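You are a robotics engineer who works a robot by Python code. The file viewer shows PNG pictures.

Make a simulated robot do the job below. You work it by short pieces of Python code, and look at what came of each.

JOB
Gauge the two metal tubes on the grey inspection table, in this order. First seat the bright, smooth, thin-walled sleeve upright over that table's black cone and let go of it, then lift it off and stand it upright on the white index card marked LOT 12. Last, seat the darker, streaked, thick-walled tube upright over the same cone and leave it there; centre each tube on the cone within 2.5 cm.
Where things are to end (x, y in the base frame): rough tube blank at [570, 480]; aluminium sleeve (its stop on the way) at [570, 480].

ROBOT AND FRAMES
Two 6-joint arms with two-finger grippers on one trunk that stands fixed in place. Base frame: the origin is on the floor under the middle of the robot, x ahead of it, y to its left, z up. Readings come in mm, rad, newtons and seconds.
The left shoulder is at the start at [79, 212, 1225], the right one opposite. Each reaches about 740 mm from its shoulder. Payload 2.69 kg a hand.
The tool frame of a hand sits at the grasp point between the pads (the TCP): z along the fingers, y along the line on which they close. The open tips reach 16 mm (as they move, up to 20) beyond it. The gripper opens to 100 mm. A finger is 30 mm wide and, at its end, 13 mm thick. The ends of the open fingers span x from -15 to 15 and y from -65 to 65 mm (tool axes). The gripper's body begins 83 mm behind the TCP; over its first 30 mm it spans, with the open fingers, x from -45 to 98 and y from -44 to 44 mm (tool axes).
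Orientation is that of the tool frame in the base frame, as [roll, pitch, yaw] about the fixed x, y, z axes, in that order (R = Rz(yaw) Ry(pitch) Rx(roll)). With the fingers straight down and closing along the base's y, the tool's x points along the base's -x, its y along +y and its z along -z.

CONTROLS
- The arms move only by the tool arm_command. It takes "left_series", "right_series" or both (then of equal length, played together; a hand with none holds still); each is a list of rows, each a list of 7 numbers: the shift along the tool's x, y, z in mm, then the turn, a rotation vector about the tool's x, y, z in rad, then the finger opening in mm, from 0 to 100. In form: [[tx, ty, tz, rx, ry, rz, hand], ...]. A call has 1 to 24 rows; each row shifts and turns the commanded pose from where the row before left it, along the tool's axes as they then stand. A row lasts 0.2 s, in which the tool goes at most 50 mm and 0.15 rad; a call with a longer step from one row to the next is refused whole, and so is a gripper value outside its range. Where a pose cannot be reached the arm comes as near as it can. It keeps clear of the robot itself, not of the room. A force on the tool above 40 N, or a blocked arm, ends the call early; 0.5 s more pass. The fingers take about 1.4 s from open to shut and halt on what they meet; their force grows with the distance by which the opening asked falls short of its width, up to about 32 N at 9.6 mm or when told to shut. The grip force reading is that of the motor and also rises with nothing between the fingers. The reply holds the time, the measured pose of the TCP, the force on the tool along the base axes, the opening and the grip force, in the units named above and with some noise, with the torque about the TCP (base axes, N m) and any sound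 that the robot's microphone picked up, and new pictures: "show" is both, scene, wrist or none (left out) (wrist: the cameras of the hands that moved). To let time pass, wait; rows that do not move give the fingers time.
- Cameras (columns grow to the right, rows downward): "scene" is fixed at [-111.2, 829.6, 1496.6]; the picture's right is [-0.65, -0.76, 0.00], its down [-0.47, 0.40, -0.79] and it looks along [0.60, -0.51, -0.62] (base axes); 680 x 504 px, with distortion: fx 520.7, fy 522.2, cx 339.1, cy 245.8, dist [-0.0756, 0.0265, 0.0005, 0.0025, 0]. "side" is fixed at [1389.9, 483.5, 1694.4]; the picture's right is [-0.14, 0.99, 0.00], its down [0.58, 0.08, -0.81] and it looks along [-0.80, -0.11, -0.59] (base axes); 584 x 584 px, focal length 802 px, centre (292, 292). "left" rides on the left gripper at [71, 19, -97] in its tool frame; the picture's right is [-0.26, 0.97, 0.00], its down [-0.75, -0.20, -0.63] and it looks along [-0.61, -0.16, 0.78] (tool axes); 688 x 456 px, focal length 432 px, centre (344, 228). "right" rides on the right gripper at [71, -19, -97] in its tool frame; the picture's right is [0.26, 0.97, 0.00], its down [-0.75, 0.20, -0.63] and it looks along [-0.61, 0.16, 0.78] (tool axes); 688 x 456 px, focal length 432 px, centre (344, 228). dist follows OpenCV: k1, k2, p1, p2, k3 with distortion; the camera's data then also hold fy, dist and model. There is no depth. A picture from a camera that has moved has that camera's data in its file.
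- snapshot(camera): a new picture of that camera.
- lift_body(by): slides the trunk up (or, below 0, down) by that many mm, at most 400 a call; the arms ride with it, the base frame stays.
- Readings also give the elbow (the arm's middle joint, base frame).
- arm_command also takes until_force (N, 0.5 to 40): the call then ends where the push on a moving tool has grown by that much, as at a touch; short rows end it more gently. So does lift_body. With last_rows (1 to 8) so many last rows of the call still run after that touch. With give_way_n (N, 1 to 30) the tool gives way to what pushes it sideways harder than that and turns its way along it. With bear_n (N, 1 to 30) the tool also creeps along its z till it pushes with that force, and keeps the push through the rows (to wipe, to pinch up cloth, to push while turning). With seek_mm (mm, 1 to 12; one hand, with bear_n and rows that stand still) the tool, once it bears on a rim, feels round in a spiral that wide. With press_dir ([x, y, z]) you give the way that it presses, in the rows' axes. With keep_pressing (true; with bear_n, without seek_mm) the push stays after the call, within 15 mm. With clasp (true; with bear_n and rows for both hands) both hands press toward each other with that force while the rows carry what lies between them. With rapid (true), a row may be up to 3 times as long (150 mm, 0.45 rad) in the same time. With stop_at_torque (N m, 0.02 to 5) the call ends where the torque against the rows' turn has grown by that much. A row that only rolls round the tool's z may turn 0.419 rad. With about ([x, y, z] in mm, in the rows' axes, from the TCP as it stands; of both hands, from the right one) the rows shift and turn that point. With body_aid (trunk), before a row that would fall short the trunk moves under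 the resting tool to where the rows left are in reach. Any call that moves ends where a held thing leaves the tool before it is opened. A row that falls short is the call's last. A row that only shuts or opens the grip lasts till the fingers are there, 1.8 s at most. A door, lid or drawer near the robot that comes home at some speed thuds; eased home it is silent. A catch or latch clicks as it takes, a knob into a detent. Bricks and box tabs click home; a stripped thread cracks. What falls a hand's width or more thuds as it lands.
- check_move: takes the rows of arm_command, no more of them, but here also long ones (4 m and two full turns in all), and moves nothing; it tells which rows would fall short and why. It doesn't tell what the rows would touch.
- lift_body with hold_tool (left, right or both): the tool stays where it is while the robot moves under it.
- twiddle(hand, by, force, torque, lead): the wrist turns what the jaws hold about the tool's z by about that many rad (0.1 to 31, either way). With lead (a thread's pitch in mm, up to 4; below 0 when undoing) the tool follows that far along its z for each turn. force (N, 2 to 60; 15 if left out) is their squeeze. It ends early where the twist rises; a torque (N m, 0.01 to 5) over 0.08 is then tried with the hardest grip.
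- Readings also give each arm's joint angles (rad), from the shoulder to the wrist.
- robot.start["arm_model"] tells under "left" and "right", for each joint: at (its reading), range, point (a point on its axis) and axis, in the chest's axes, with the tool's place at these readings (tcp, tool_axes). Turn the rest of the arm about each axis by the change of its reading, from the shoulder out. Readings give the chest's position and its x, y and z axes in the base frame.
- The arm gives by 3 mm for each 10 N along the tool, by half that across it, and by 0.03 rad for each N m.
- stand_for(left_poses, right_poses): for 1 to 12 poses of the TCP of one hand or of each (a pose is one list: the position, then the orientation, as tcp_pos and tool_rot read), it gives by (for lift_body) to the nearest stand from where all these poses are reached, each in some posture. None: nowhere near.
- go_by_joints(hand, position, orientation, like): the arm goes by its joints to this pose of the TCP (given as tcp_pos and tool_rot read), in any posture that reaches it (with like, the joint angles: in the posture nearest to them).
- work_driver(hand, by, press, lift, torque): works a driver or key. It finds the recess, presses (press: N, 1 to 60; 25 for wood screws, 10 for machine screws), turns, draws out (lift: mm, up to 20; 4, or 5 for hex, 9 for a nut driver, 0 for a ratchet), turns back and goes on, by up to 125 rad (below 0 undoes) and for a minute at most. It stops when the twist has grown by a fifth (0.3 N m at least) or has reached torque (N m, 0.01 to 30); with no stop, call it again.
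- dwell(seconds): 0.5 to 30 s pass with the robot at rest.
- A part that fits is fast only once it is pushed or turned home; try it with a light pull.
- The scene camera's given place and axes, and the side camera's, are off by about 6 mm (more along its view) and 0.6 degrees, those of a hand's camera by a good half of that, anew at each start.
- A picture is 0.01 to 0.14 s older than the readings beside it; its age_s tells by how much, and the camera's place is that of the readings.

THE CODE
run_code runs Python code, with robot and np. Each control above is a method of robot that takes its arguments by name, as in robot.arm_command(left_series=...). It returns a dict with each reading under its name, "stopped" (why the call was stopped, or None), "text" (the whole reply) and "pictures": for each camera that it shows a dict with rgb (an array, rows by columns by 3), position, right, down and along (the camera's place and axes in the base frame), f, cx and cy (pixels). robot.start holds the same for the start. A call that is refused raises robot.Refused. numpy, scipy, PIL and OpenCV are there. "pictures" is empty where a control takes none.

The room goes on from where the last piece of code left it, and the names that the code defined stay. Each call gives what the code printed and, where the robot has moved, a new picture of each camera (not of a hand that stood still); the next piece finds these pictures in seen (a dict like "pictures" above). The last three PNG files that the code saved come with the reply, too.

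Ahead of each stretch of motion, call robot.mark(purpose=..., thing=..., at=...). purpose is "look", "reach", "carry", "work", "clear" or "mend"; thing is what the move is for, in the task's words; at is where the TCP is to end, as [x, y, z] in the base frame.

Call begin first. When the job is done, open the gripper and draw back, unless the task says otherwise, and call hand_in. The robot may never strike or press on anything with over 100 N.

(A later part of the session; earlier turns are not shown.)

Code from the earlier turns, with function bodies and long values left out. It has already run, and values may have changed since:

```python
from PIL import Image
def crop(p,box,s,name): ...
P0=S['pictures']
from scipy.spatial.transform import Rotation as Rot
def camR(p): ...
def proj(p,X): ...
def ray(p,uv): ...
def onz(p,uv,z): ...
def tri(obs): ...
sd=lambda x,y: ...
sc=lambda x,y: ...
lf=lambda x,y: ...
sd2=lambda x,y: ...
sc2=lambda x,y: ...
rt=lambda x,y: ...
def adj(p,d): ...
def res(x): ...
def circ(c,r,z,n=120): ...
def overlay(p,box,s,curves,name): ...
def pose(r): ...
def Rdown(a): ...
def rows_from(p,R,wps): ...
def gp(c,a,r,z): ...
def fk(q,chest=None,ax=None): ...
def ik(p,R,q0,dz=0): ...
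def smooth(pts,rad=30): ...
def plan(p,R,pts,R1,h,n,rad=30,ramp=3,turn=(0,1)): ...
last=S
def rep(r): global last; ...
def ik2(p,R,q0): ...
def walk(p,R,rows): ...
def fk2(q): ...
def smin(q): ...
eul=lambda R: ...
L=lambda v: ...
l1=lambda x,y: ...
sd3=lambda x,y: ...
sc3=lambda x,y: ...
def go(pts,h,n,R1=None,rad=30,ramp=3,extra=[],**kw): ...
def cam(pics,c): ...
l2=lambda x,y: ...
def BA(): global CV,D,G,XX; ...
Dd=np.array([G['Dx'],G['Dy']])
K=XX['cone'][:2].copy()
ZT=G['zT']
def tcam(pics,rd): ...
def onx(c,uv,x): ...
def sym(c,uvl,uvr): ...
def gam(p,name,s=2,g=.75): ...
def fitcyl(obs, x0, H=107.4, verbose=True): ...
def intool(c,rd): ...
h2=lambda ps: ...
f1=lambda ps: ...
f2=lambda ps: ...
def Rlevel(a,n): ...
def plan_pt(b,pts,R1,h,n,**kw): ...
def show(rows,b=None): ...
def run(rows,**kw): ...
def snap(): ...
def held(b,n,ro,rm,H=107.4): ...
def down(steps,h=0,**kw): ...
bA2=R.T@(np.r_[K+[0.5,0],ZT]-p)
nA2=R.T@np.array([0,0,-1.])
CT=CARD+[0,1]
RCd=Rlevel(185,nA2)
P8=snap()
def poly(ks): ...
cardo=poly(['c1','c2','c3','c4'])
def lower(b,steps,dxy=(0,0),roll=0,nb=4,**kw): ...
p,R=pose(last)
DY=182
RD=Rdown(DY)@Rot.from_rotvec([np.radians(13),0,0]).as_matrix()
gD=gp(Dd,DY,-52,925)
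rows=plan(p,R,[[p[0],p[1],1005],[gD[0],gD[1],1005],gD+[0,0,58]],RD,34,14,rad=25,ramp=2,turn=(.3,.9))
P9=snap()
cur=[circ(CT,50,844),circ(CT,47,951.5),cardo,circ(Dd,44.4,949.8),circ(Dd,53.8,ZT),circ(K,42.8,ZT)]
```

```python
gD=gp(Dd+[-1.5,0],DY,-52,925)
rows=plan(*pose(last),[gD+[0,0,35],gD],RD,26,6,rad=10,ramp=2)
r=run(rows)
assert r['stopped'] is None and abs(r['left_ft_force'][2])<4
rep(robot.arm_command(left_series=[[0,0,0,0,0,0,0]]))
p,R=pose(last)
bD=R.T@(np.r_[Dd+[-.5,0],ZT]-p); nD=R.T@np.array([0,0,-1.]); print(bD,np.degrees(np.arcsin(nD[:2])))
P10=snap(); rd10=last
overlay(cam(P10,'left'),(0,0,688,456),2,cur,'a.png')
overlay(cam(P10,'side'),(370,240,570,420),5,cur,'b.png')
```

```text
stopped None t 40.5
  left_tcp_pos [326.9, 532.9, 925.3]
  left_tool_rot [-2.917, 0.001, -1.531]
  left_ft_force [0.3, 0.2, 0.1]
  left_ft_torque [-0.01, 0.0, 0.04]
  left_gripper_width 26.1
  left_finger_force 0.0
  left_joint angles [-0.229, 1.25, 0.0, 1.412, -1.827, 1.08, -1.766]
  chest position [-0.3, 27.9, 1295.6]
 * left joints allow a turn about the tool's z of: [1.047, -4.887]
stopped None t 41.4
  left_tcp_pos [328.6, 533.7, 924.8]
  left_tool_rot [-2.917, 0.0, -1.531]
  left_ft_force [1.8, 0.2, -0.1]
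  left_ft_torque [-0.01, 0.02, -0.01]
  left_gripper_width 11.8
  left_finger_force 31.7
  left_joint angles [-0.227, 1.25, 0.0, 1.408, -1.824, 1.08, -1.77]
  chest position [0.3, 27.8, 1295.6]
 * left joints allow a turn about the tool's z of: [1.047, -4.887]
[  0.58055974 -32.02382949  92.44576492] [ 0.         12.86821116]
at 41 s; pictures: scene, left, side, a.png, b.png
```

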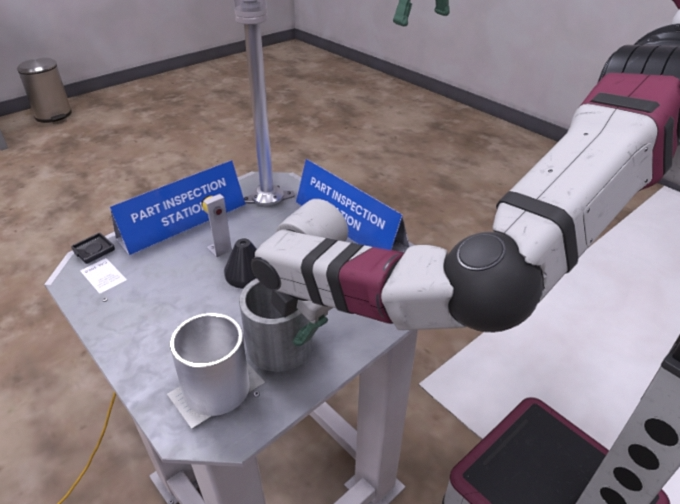

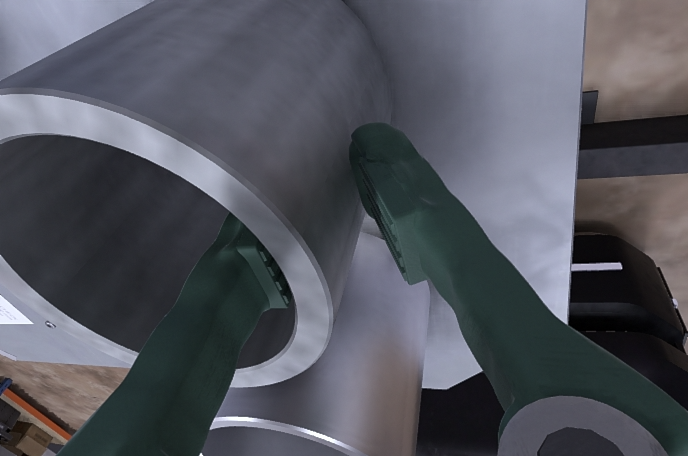

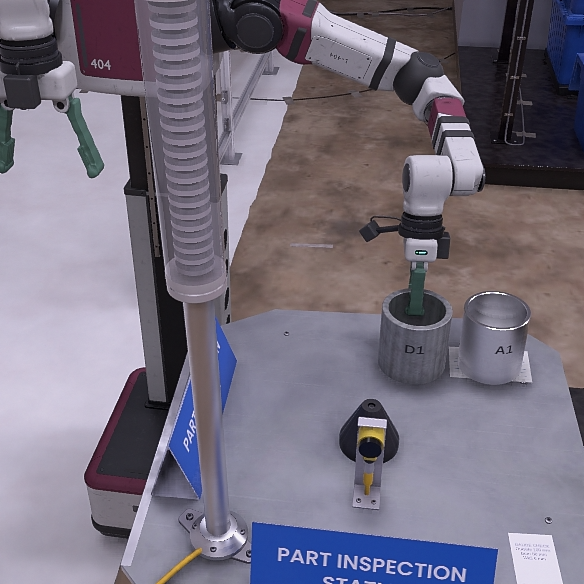

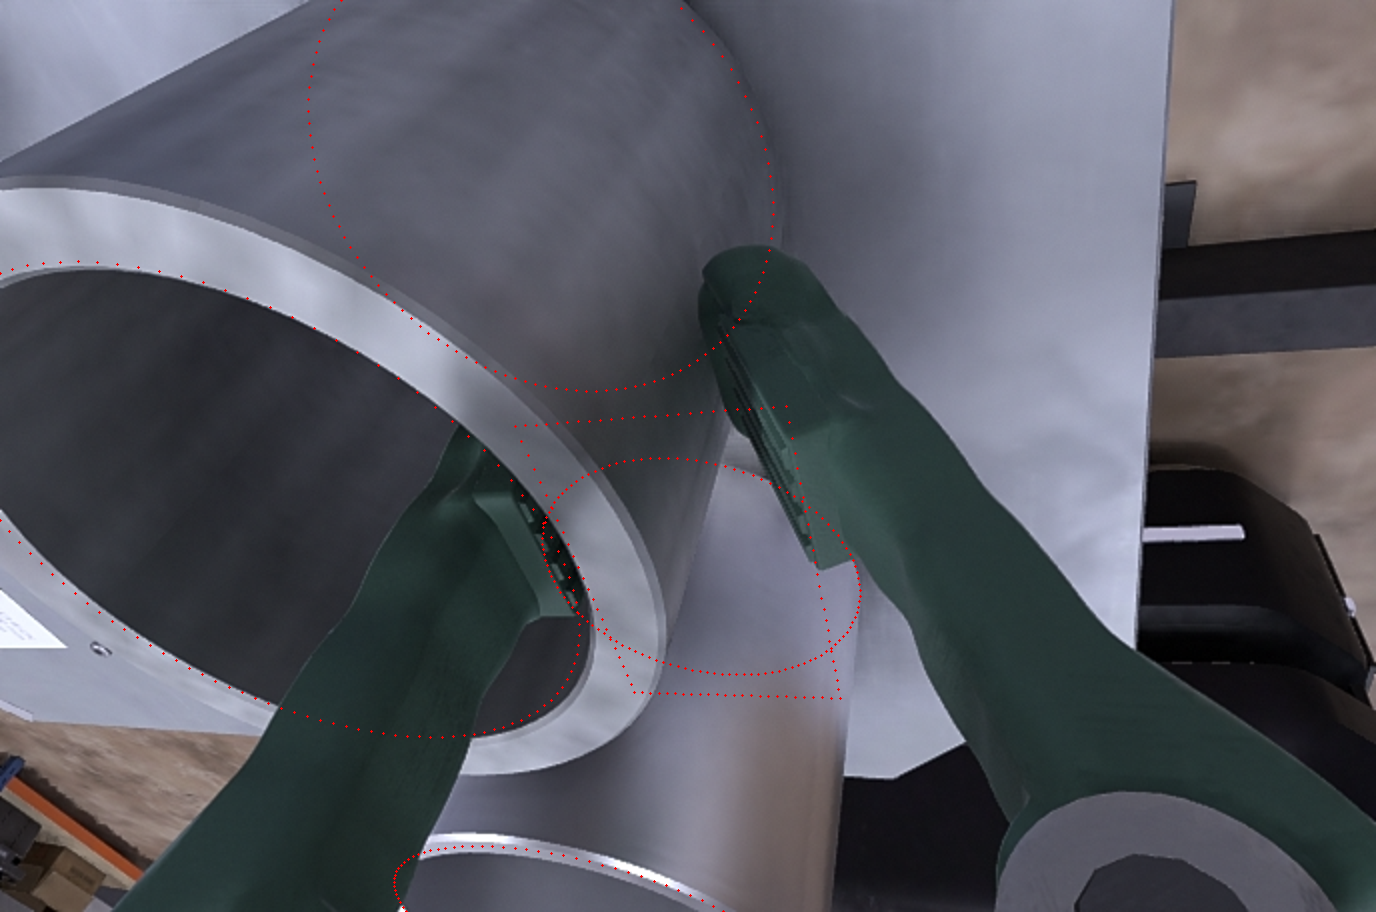

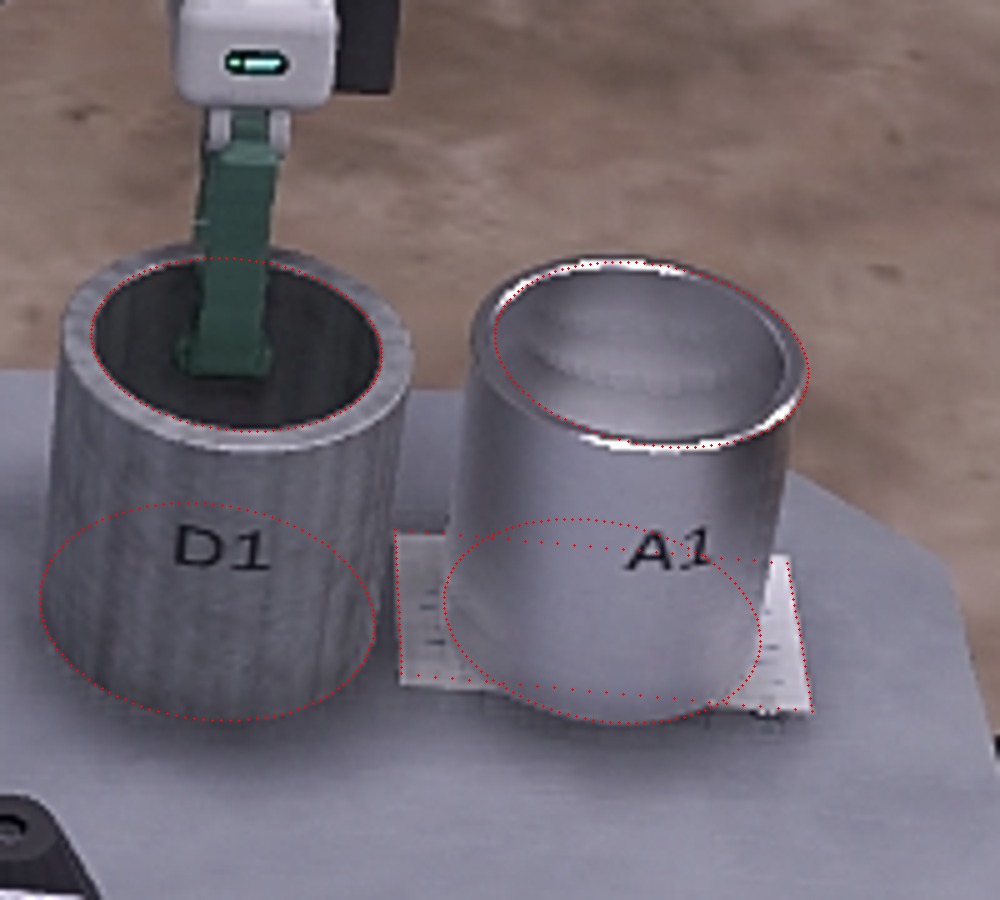

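```python
robot.mark(purpose='carry',thing='darker thick-walled tube, to the black cone',at=L(np.r_[K,ZT]-RD@bD))
p,R=pose(last)
r=run(plan(p,R,[p+[0,0,12],p+[3,-2,30]],R,0,5,rad=8,ramp=2))
P11=snap(); rd11=last; p,R=pose(last); print(p+R@bD,R@nD)
cur=held(bD,nD,53.8,44.4,108)
gam(P11['left'],'a.png')
overlay(cam(P11,'side'),(370,240,570,420),5,cur,'b.png')
overlay(cam(P11,'scene'),(190,220,350,400),5,cur,'c.png')
```

```text
stopped None t 43.0
  left_tcp_pos [333.4, 533.5, 956.4]
  left_tool_rot [-2.924, 0.007, -1.53]
  left_ft_force [-0.3, -0.6, -9.9]
  left_ft_torque [-0.02, 0.43, -0.02]
  left_gripper_width 11.8
  left_finger_force 31.6
  left_joint angles [-0.241, 1.351, 0.0, 1.471, -1.759, 1.098, -1.705]
  chest position [0.8, 28.8, 1295.7]
 * left joints allow a turn about the tool's z of: [1.047, -4.712]
[384.58312627 535.59216308 873.04538048] [-0.0072796   0.00670845 -0.999951  ]
at 43 s; pictures: scene, left, side, a.png, b.png, c.png
```

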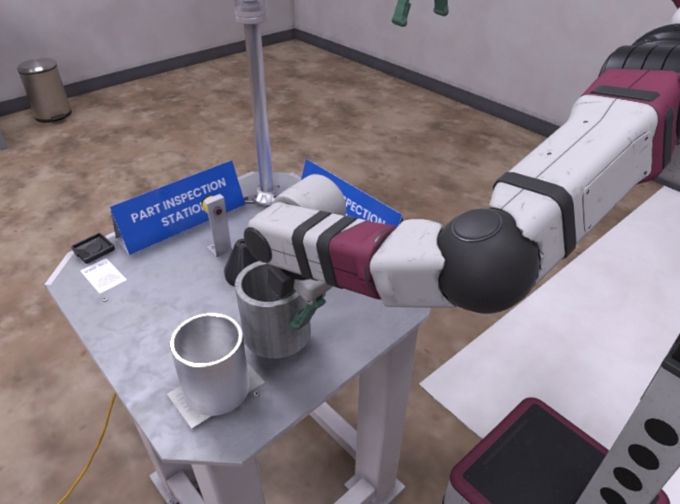

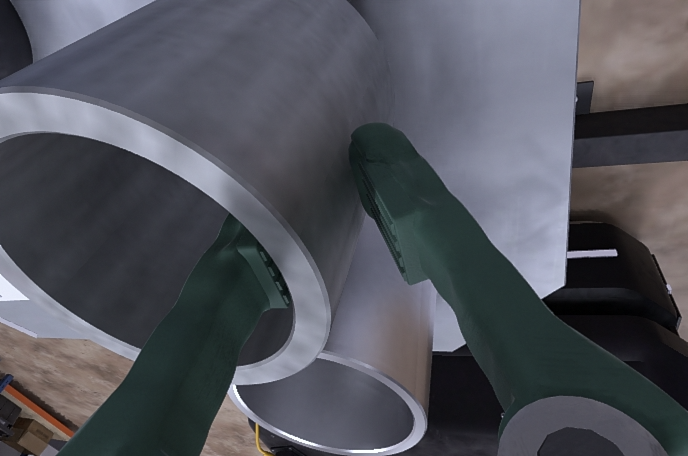

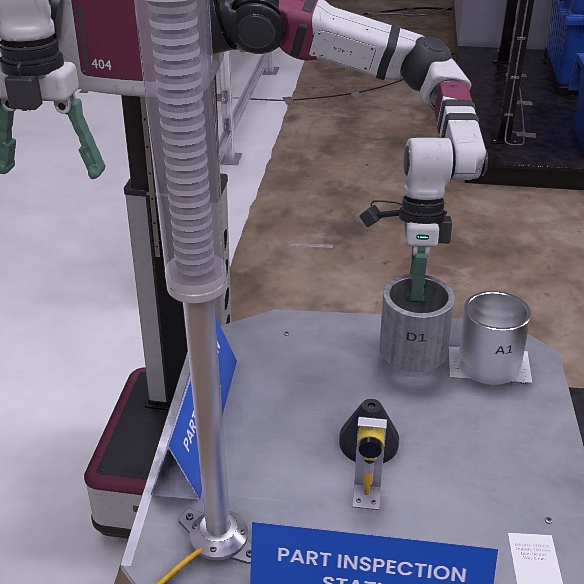

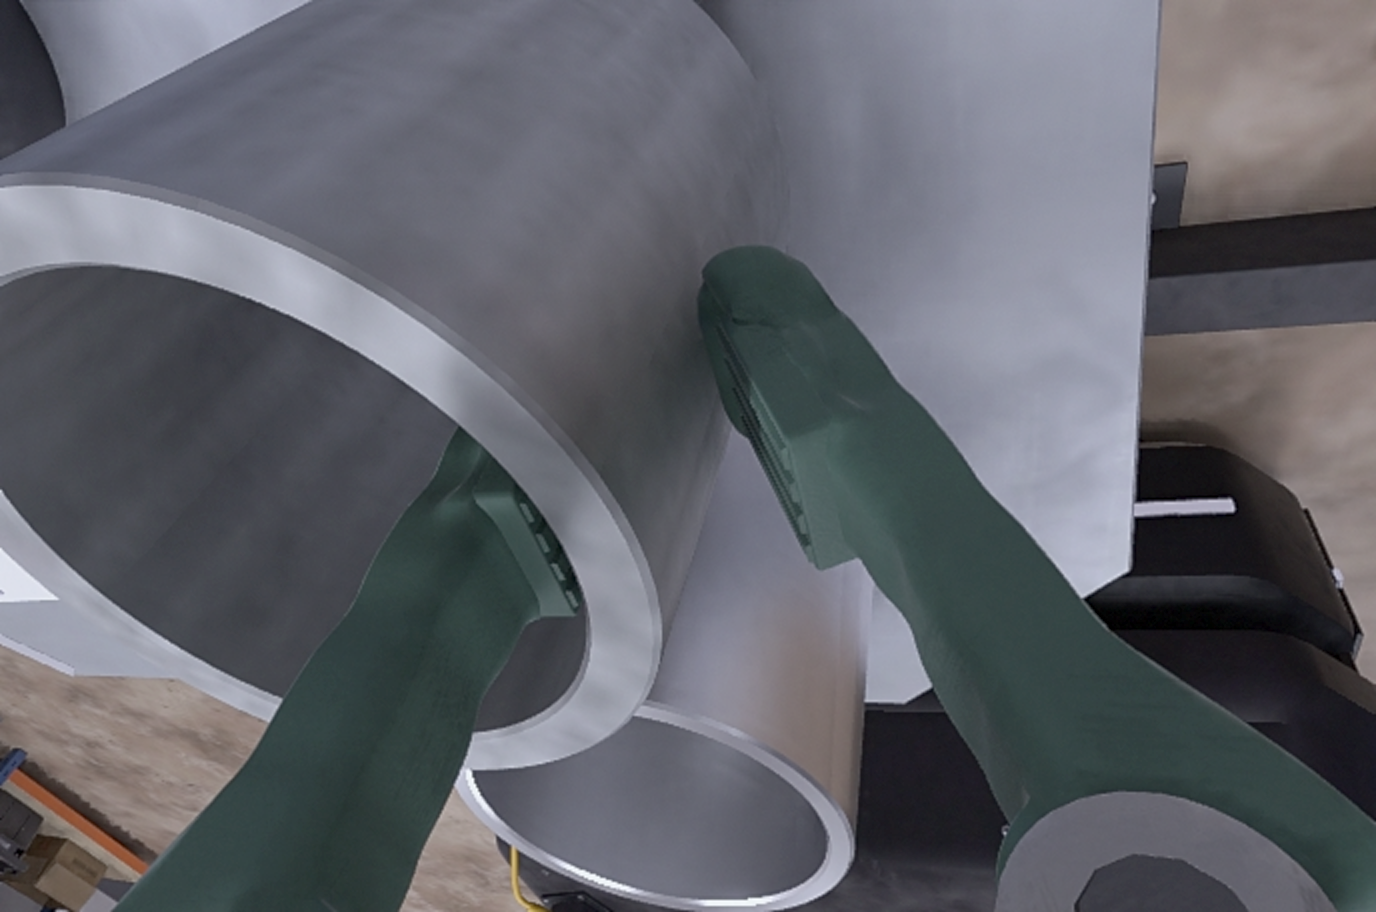

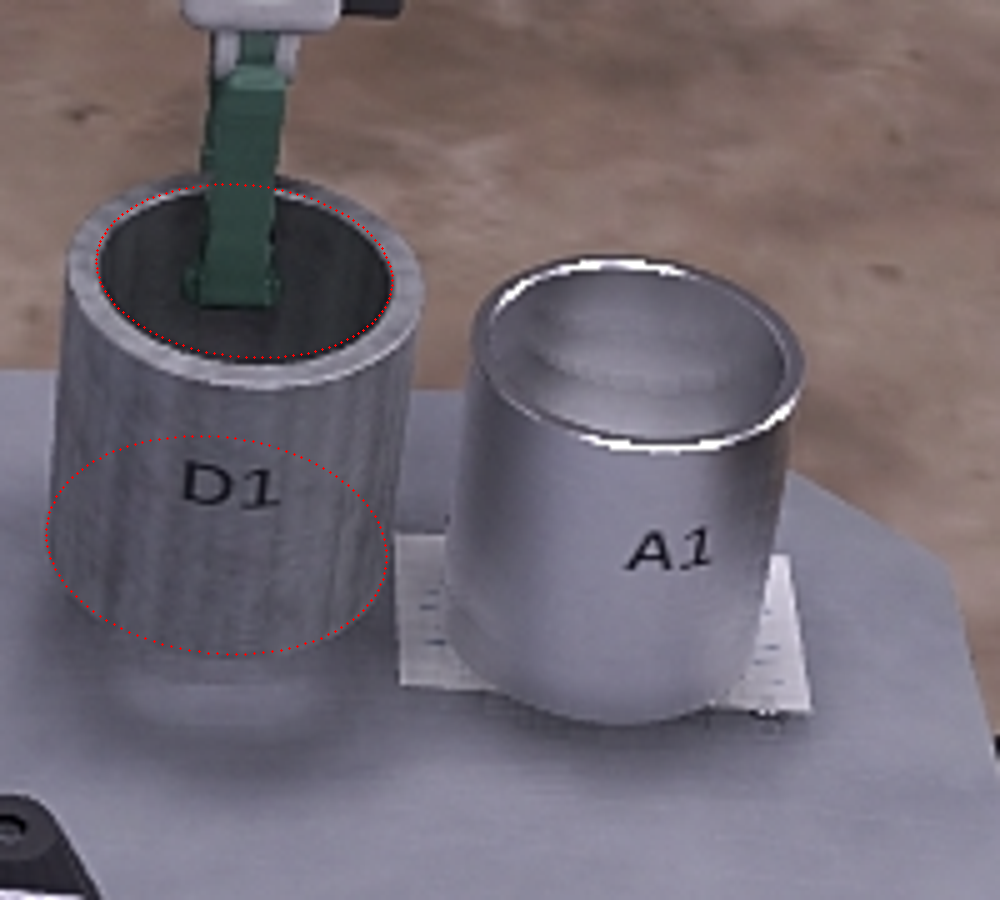

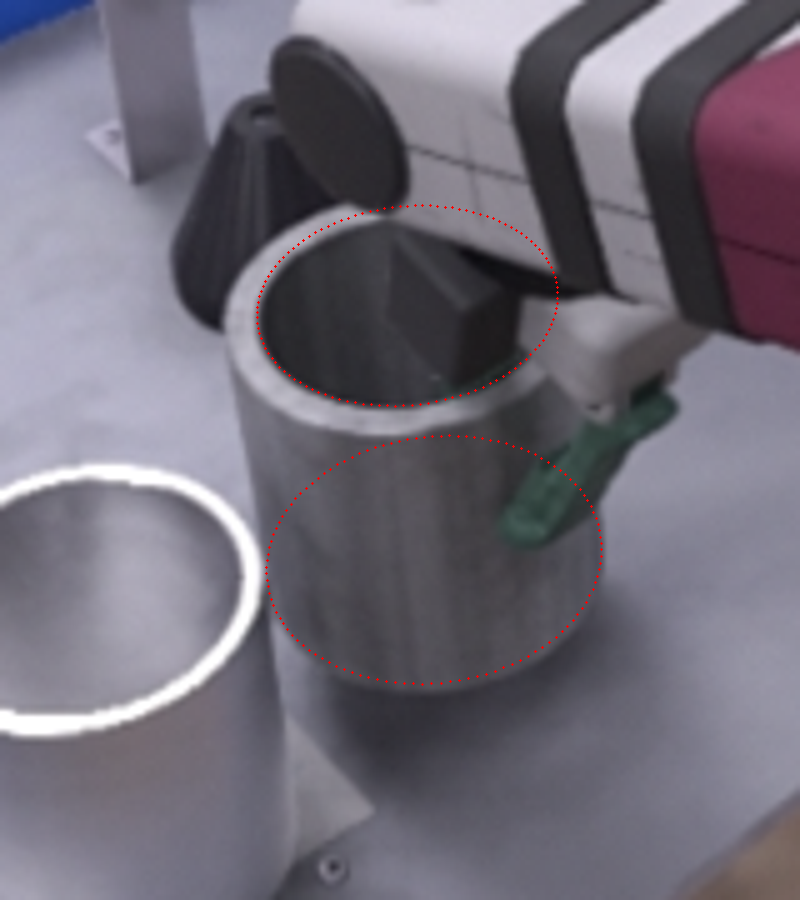

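```python
nD=np.array([0,np.sin(np.radians(13.7)),np.cos(np.radians(13.7))]); bD=np.array([0.5,-30.5,94.2])
RKD=Rlevel(182,nD)
p,R=pose(last); B=p+R@bD
rows=plan_pt(bD,[[B[0]+40,B[1]-18,940],[*K,940],[*K,880]],RKD,0,19,rad=30,turn=(0,.55))
r=run(rows)
P12=snap(); rd12=last; p,R=pose(last); print(p+R@bD,R@nD)
cur=held(bD,nD,53.8,44.4,108)+[circ(K,42.8,ZT)]
overlay(cam(P12,'left'),(0,0,688,456),2,cur,'a.png')
overlay(cam(P12,'side'),(300,310,450,490),5,cur,'b.png')
overlay(cam(P12,'scene'),(190,170,310,310),6,cur,'c.png')
```

```text
stopped None t 48.1
  left_tcp_pos [514.0, 472.3, 964.7]
  left_tool_rot [-2.899, -0.002, -1.538]
  left_ft_force [-0.2, 0.2, -9.5]
  left_ft_torque [0.01, 0.51, 0.07]
  left_gripper_width 11.8
  left_finger_force 31.9
  left_joint angles [0.531, 0.881, 0.0, 1.026, -2.32, 1.468, -1.801]
  chest position [2.7, 29.7, 1294.6]
 * left joints allow a turn about the tool's z of: [1.047, -4.887]
[566.22947364 473.34496095 880.5862072 ] [ 0.00354625 -0.00188472 -0.99999194]
at 48 s; pictures: scene, left, side, a.png, b.png, c.png
```

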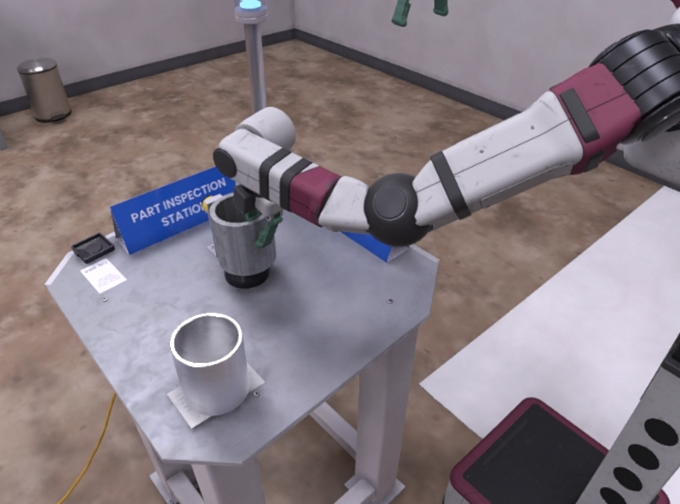

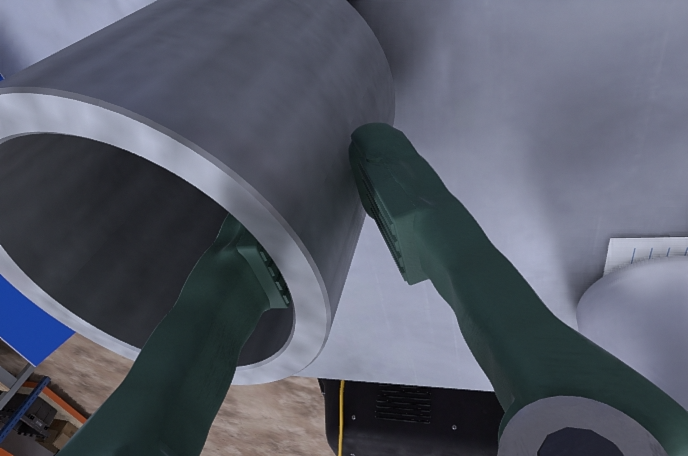

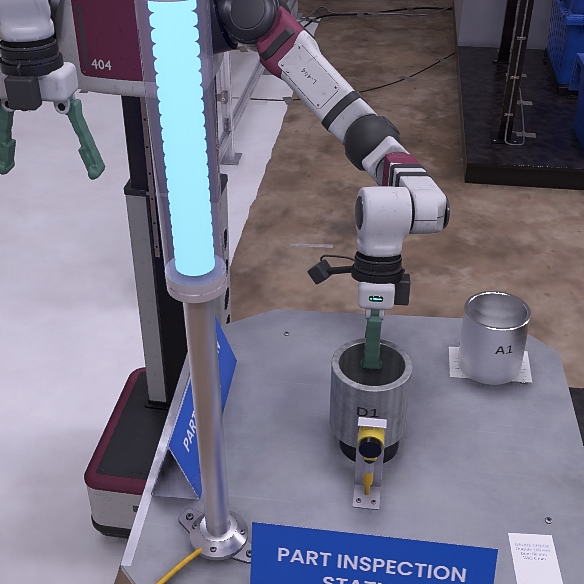

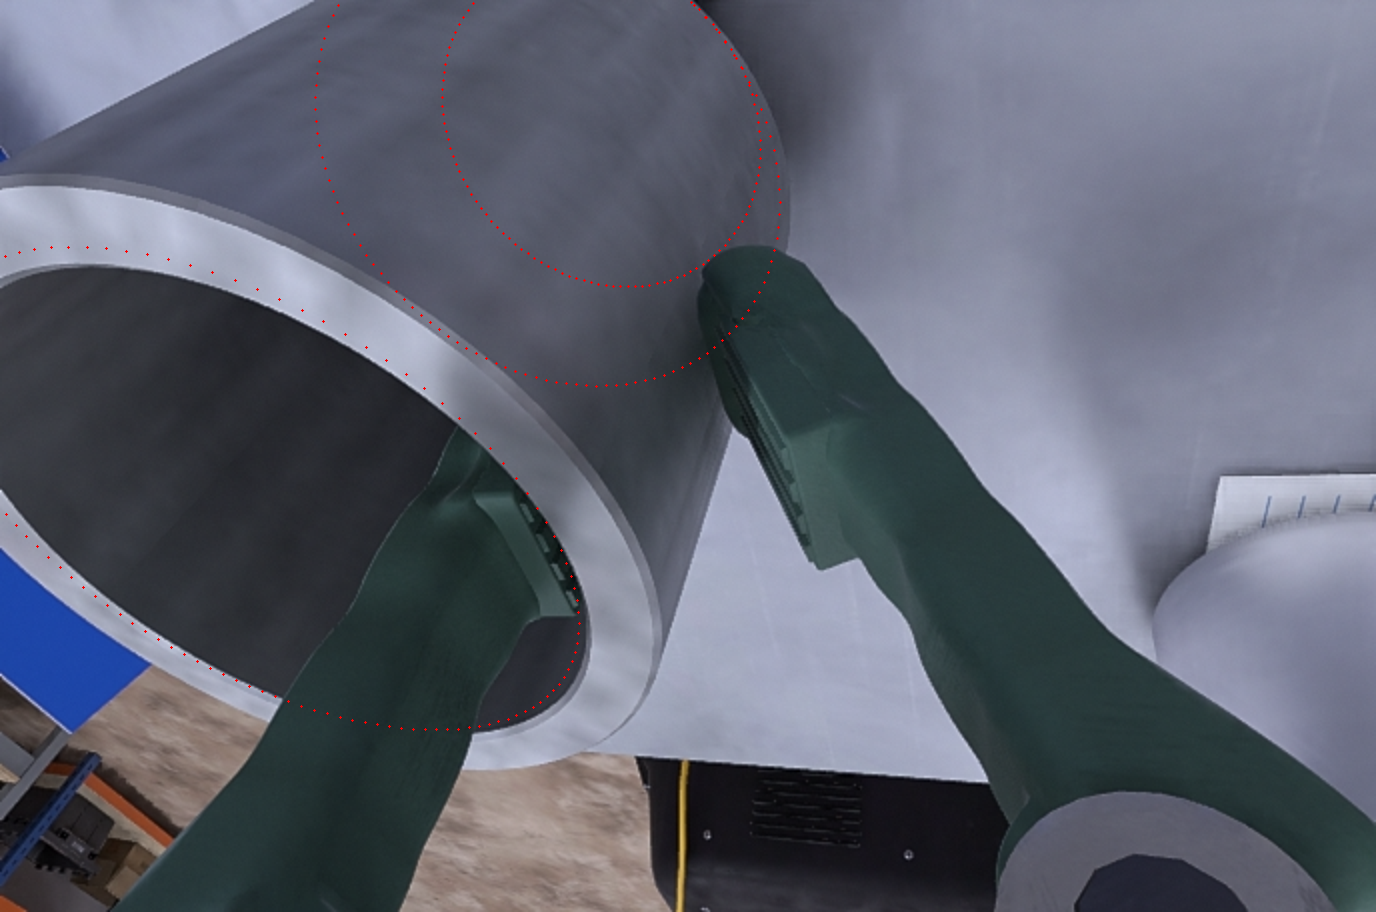

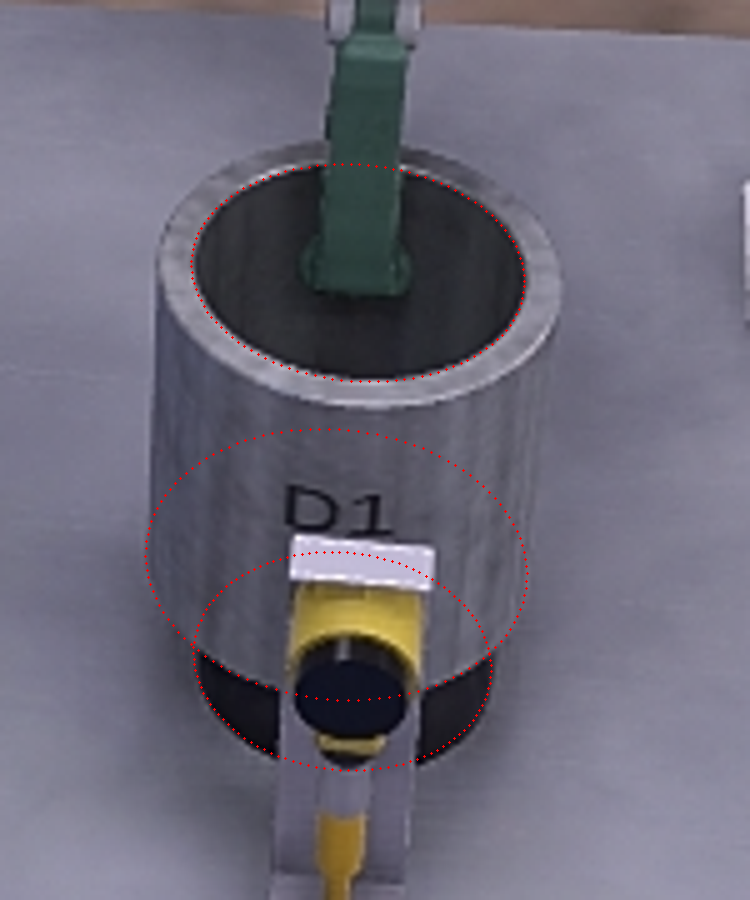

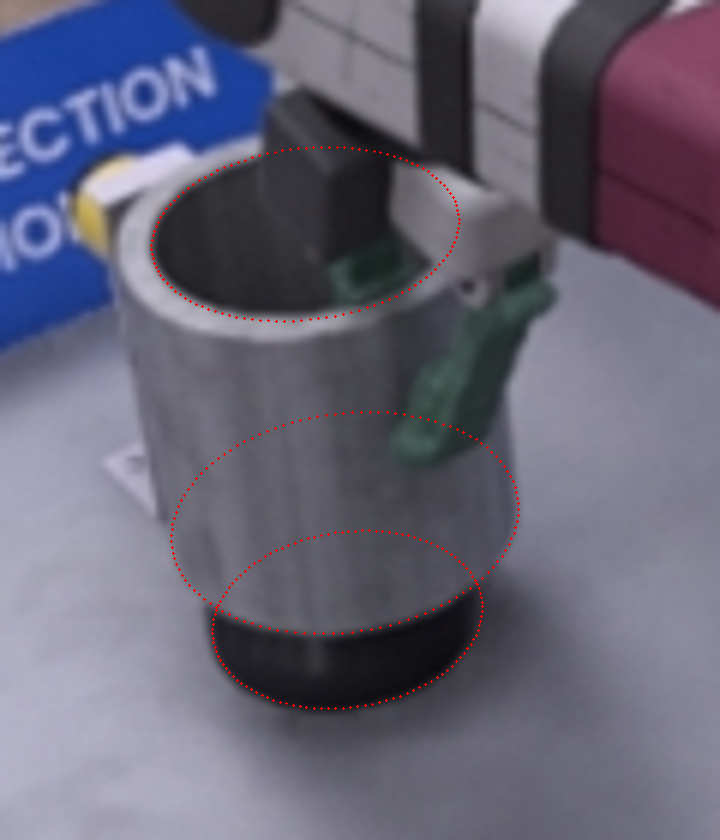

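```python
r=lower(bD,[4,5,5,5,4,3,3,3,2,1.5,1,1,1,.8,.8,.8,.8,.8,.8],dxy=(.9,3.4),roll=0,until_force=9)
p,R=pose(last); print(p+R@bD,R@nD)
P13=snap()
cur=[circ(K,53.8,ZT),circ(K,44.4,949.8),circ(K,12,913.4,40)]
overlay(cam(P13,'left'),(0,0,688,456),2,cur,'a.png')
overlay(cam(P13,'side'),(300,310,450,490),5,cur,'b.png')
overlay(cam(P13,'scene'),(190,170,310,310),6,cur,'c.png')
```

```text
stopped None t 52.1
  left_tcp_pos [514.5, 475.5, 924.2]
  left_tool_rot [-2.896, -0.001, -1.538]
  left_ft_force [0.0, 1.7, -2.1]
  left_ft_torque [-0.03, 0.34, 0.0]
  left_gripper_width 11.8
  left_finger_force 31.9
  left_joint angles [0.524, 0.826, 0.0, 0.89, -2.353, 1.342, -1.878]
  chest position [0.9, 28.3, 1295.3]
 * left joints allow a turn about the tool's z of: [0.873, -4.887]
[566.97868423 476.63745361 840.24266619] [ 0.0065118  -0.00078688 -0.99997849]
at 52 s; pictures: scene, left, side, a.png, b.png, c.png
```

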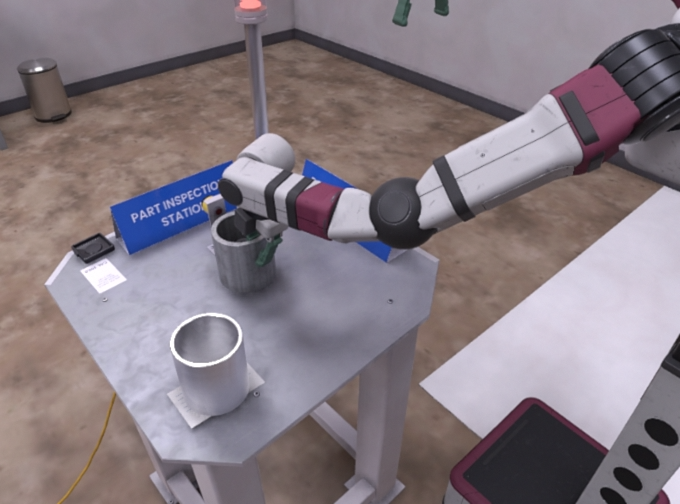

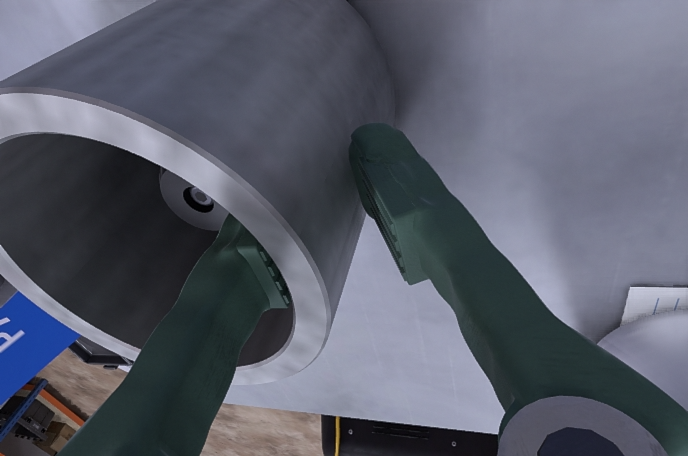

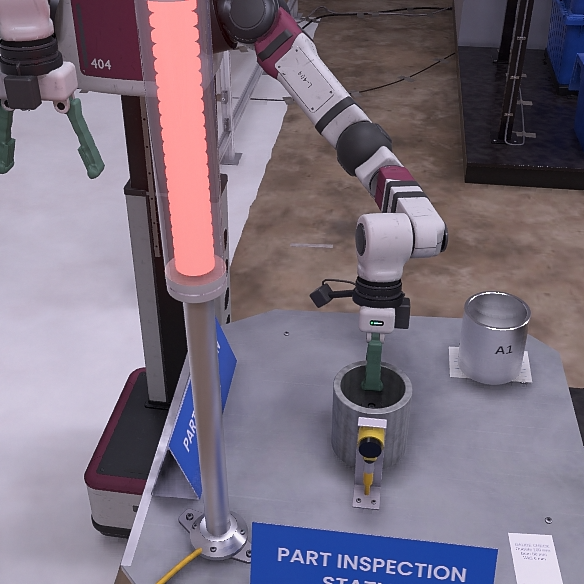

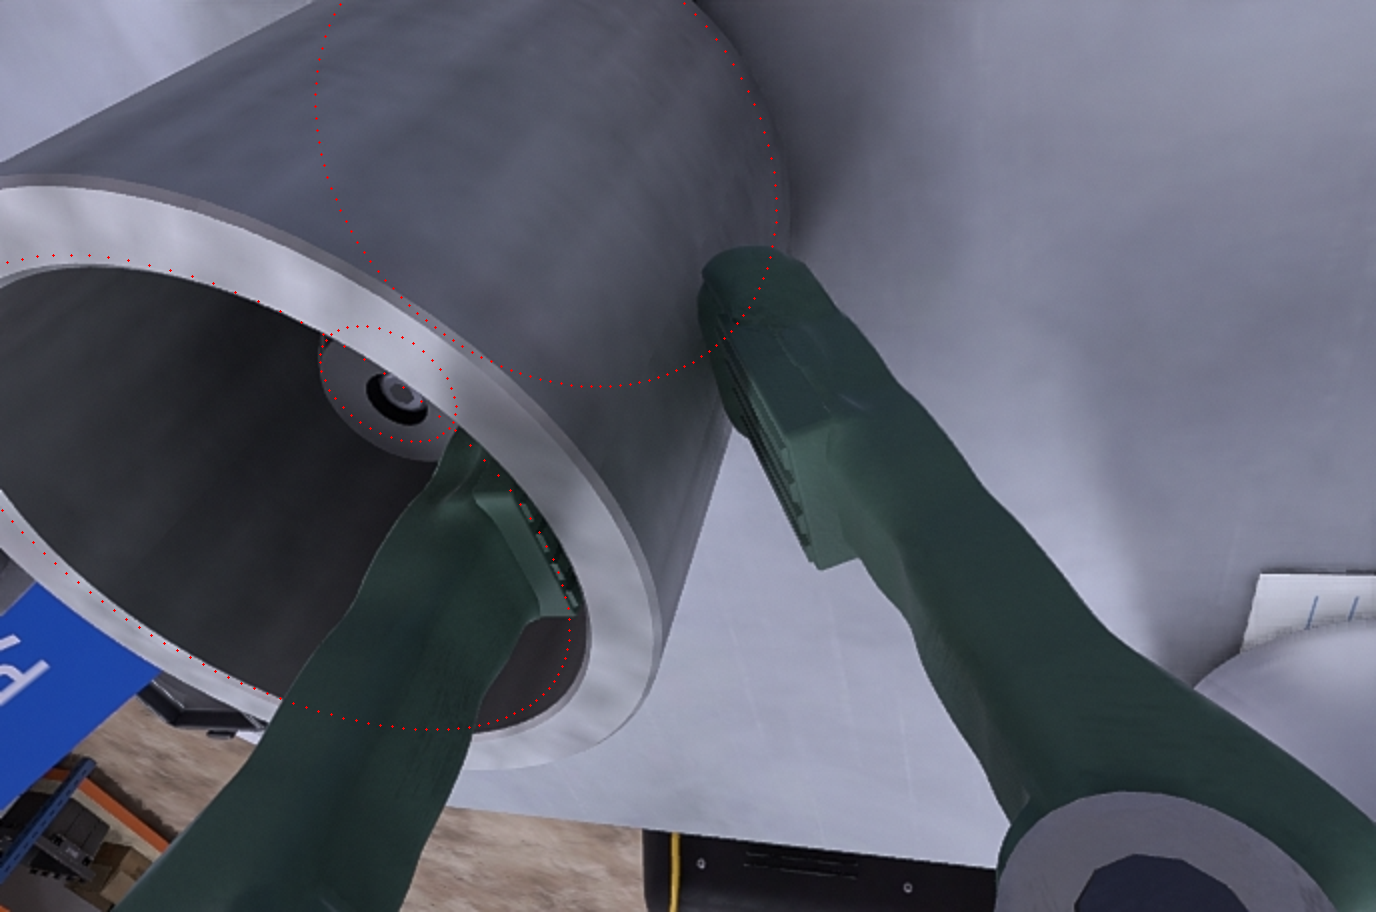

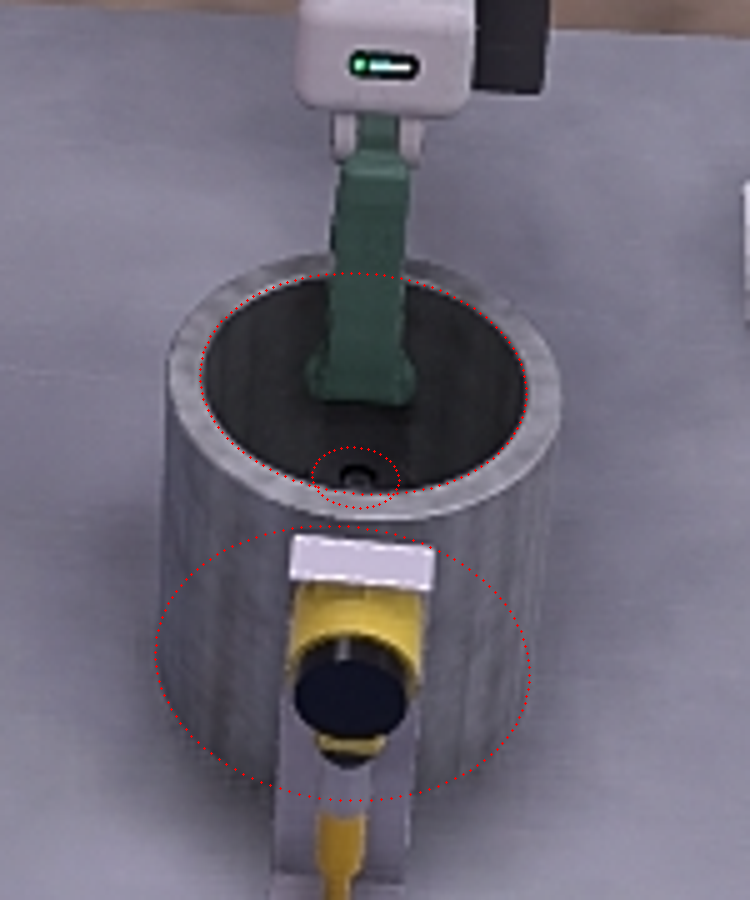

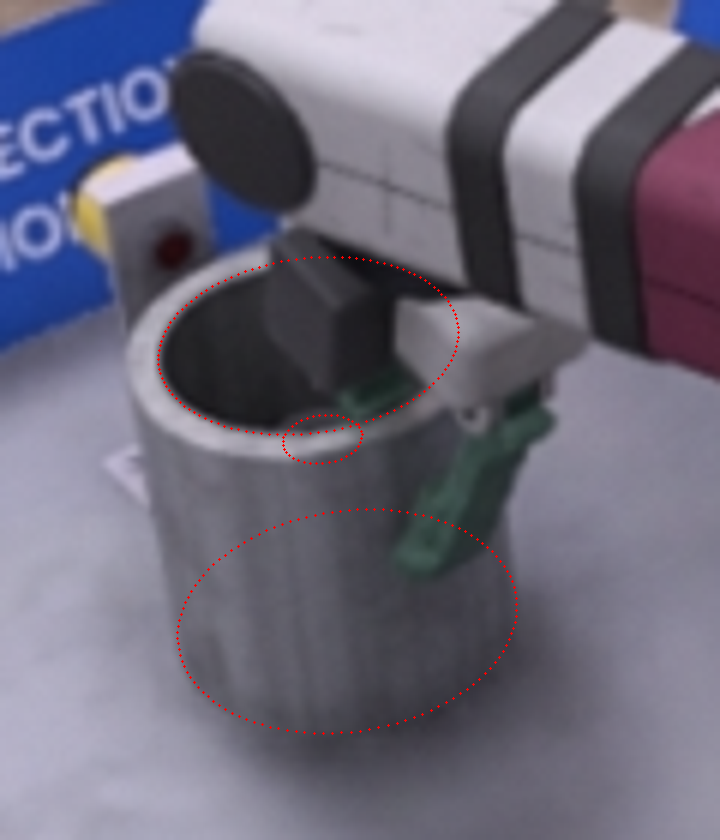

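```python
p,R=pose(last); end=np.array([440,470,1080.])
robot.mark(purpose='clear',thing='darker thick-walled tube, seated over the cone',at=L(end))
rep(robot.arm_command(left_series=[[0,0,0,0,0,0,32]]))
p,R=pose(last)
rows=plan(p,R,[[p[0],p[1],1020],end],R,32,12,rad=35,ramp=2)
for row,(P,Q) in zip(rows,walk(p,R,rows)):
    if P[2]>1005: row[6]=100
r=run(rows)
P14=snap()
cur=[circ(K,53.8,ZT),circ(K,44.4,949.8),circ(CT,50,844),cardo]
overlay(cam(P14,'side'),(300,260,560,520),4,cur,'b.png')
overlay(cam(P14,'scene'),(130,180,390,440),4,cur,'c.png')
Image.fromarray(np.hstack([np.abs(P14[c]['rgb'].astype(int)-P0[c]['rgb'])[-504:].clip(0,127).astype(np.uint8)*2 for c in('side','scene')])).save('a.png')
```

```text
stopped None t 54.6
  left_tcp_pos [513.3, 475.1, 924.2]
  left_tool_rot [-2.896, -0.003, -1.538]
  left_ft_force [0.1, 0.3, 0.4]
  left_ft_torque [0.01, -0.03, 0.0]
  left_gripper_width 32.3
  left_finger_force 0.1
  left_joint angles [0.525, 0.824, 0.0, 0.88, -2.351, 1.335, -1.885]
  chest position [-0.4, 27.8, 1296.8]
 * left joints allow a turn about the tool's z of: [0.873, -4.887]
stopped None t 58.0
  left_tcp_pos [440.9, 473.1, 1076.4]
  left_tool_rot [-2.894, -0.003, -1.537]
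  left_ft_force [0.0, -0.5, -0.7]
  left_ft_torque [-0.01, 0.02, -0.01]
  left_gripper_width 100.2
  left_finger_force 0.1
  left_joint angles [0.367, 1.232, 0.0, 1.464, -1.951, 1.639, -1.538]
  chest position [-0.8, 27.7, 1296.8]
 * left joints allow a turn about the tool's z of: [1.222, -4.538]
at 58 s; pictures: scene, left, side, b.png, c.png, a.png
```

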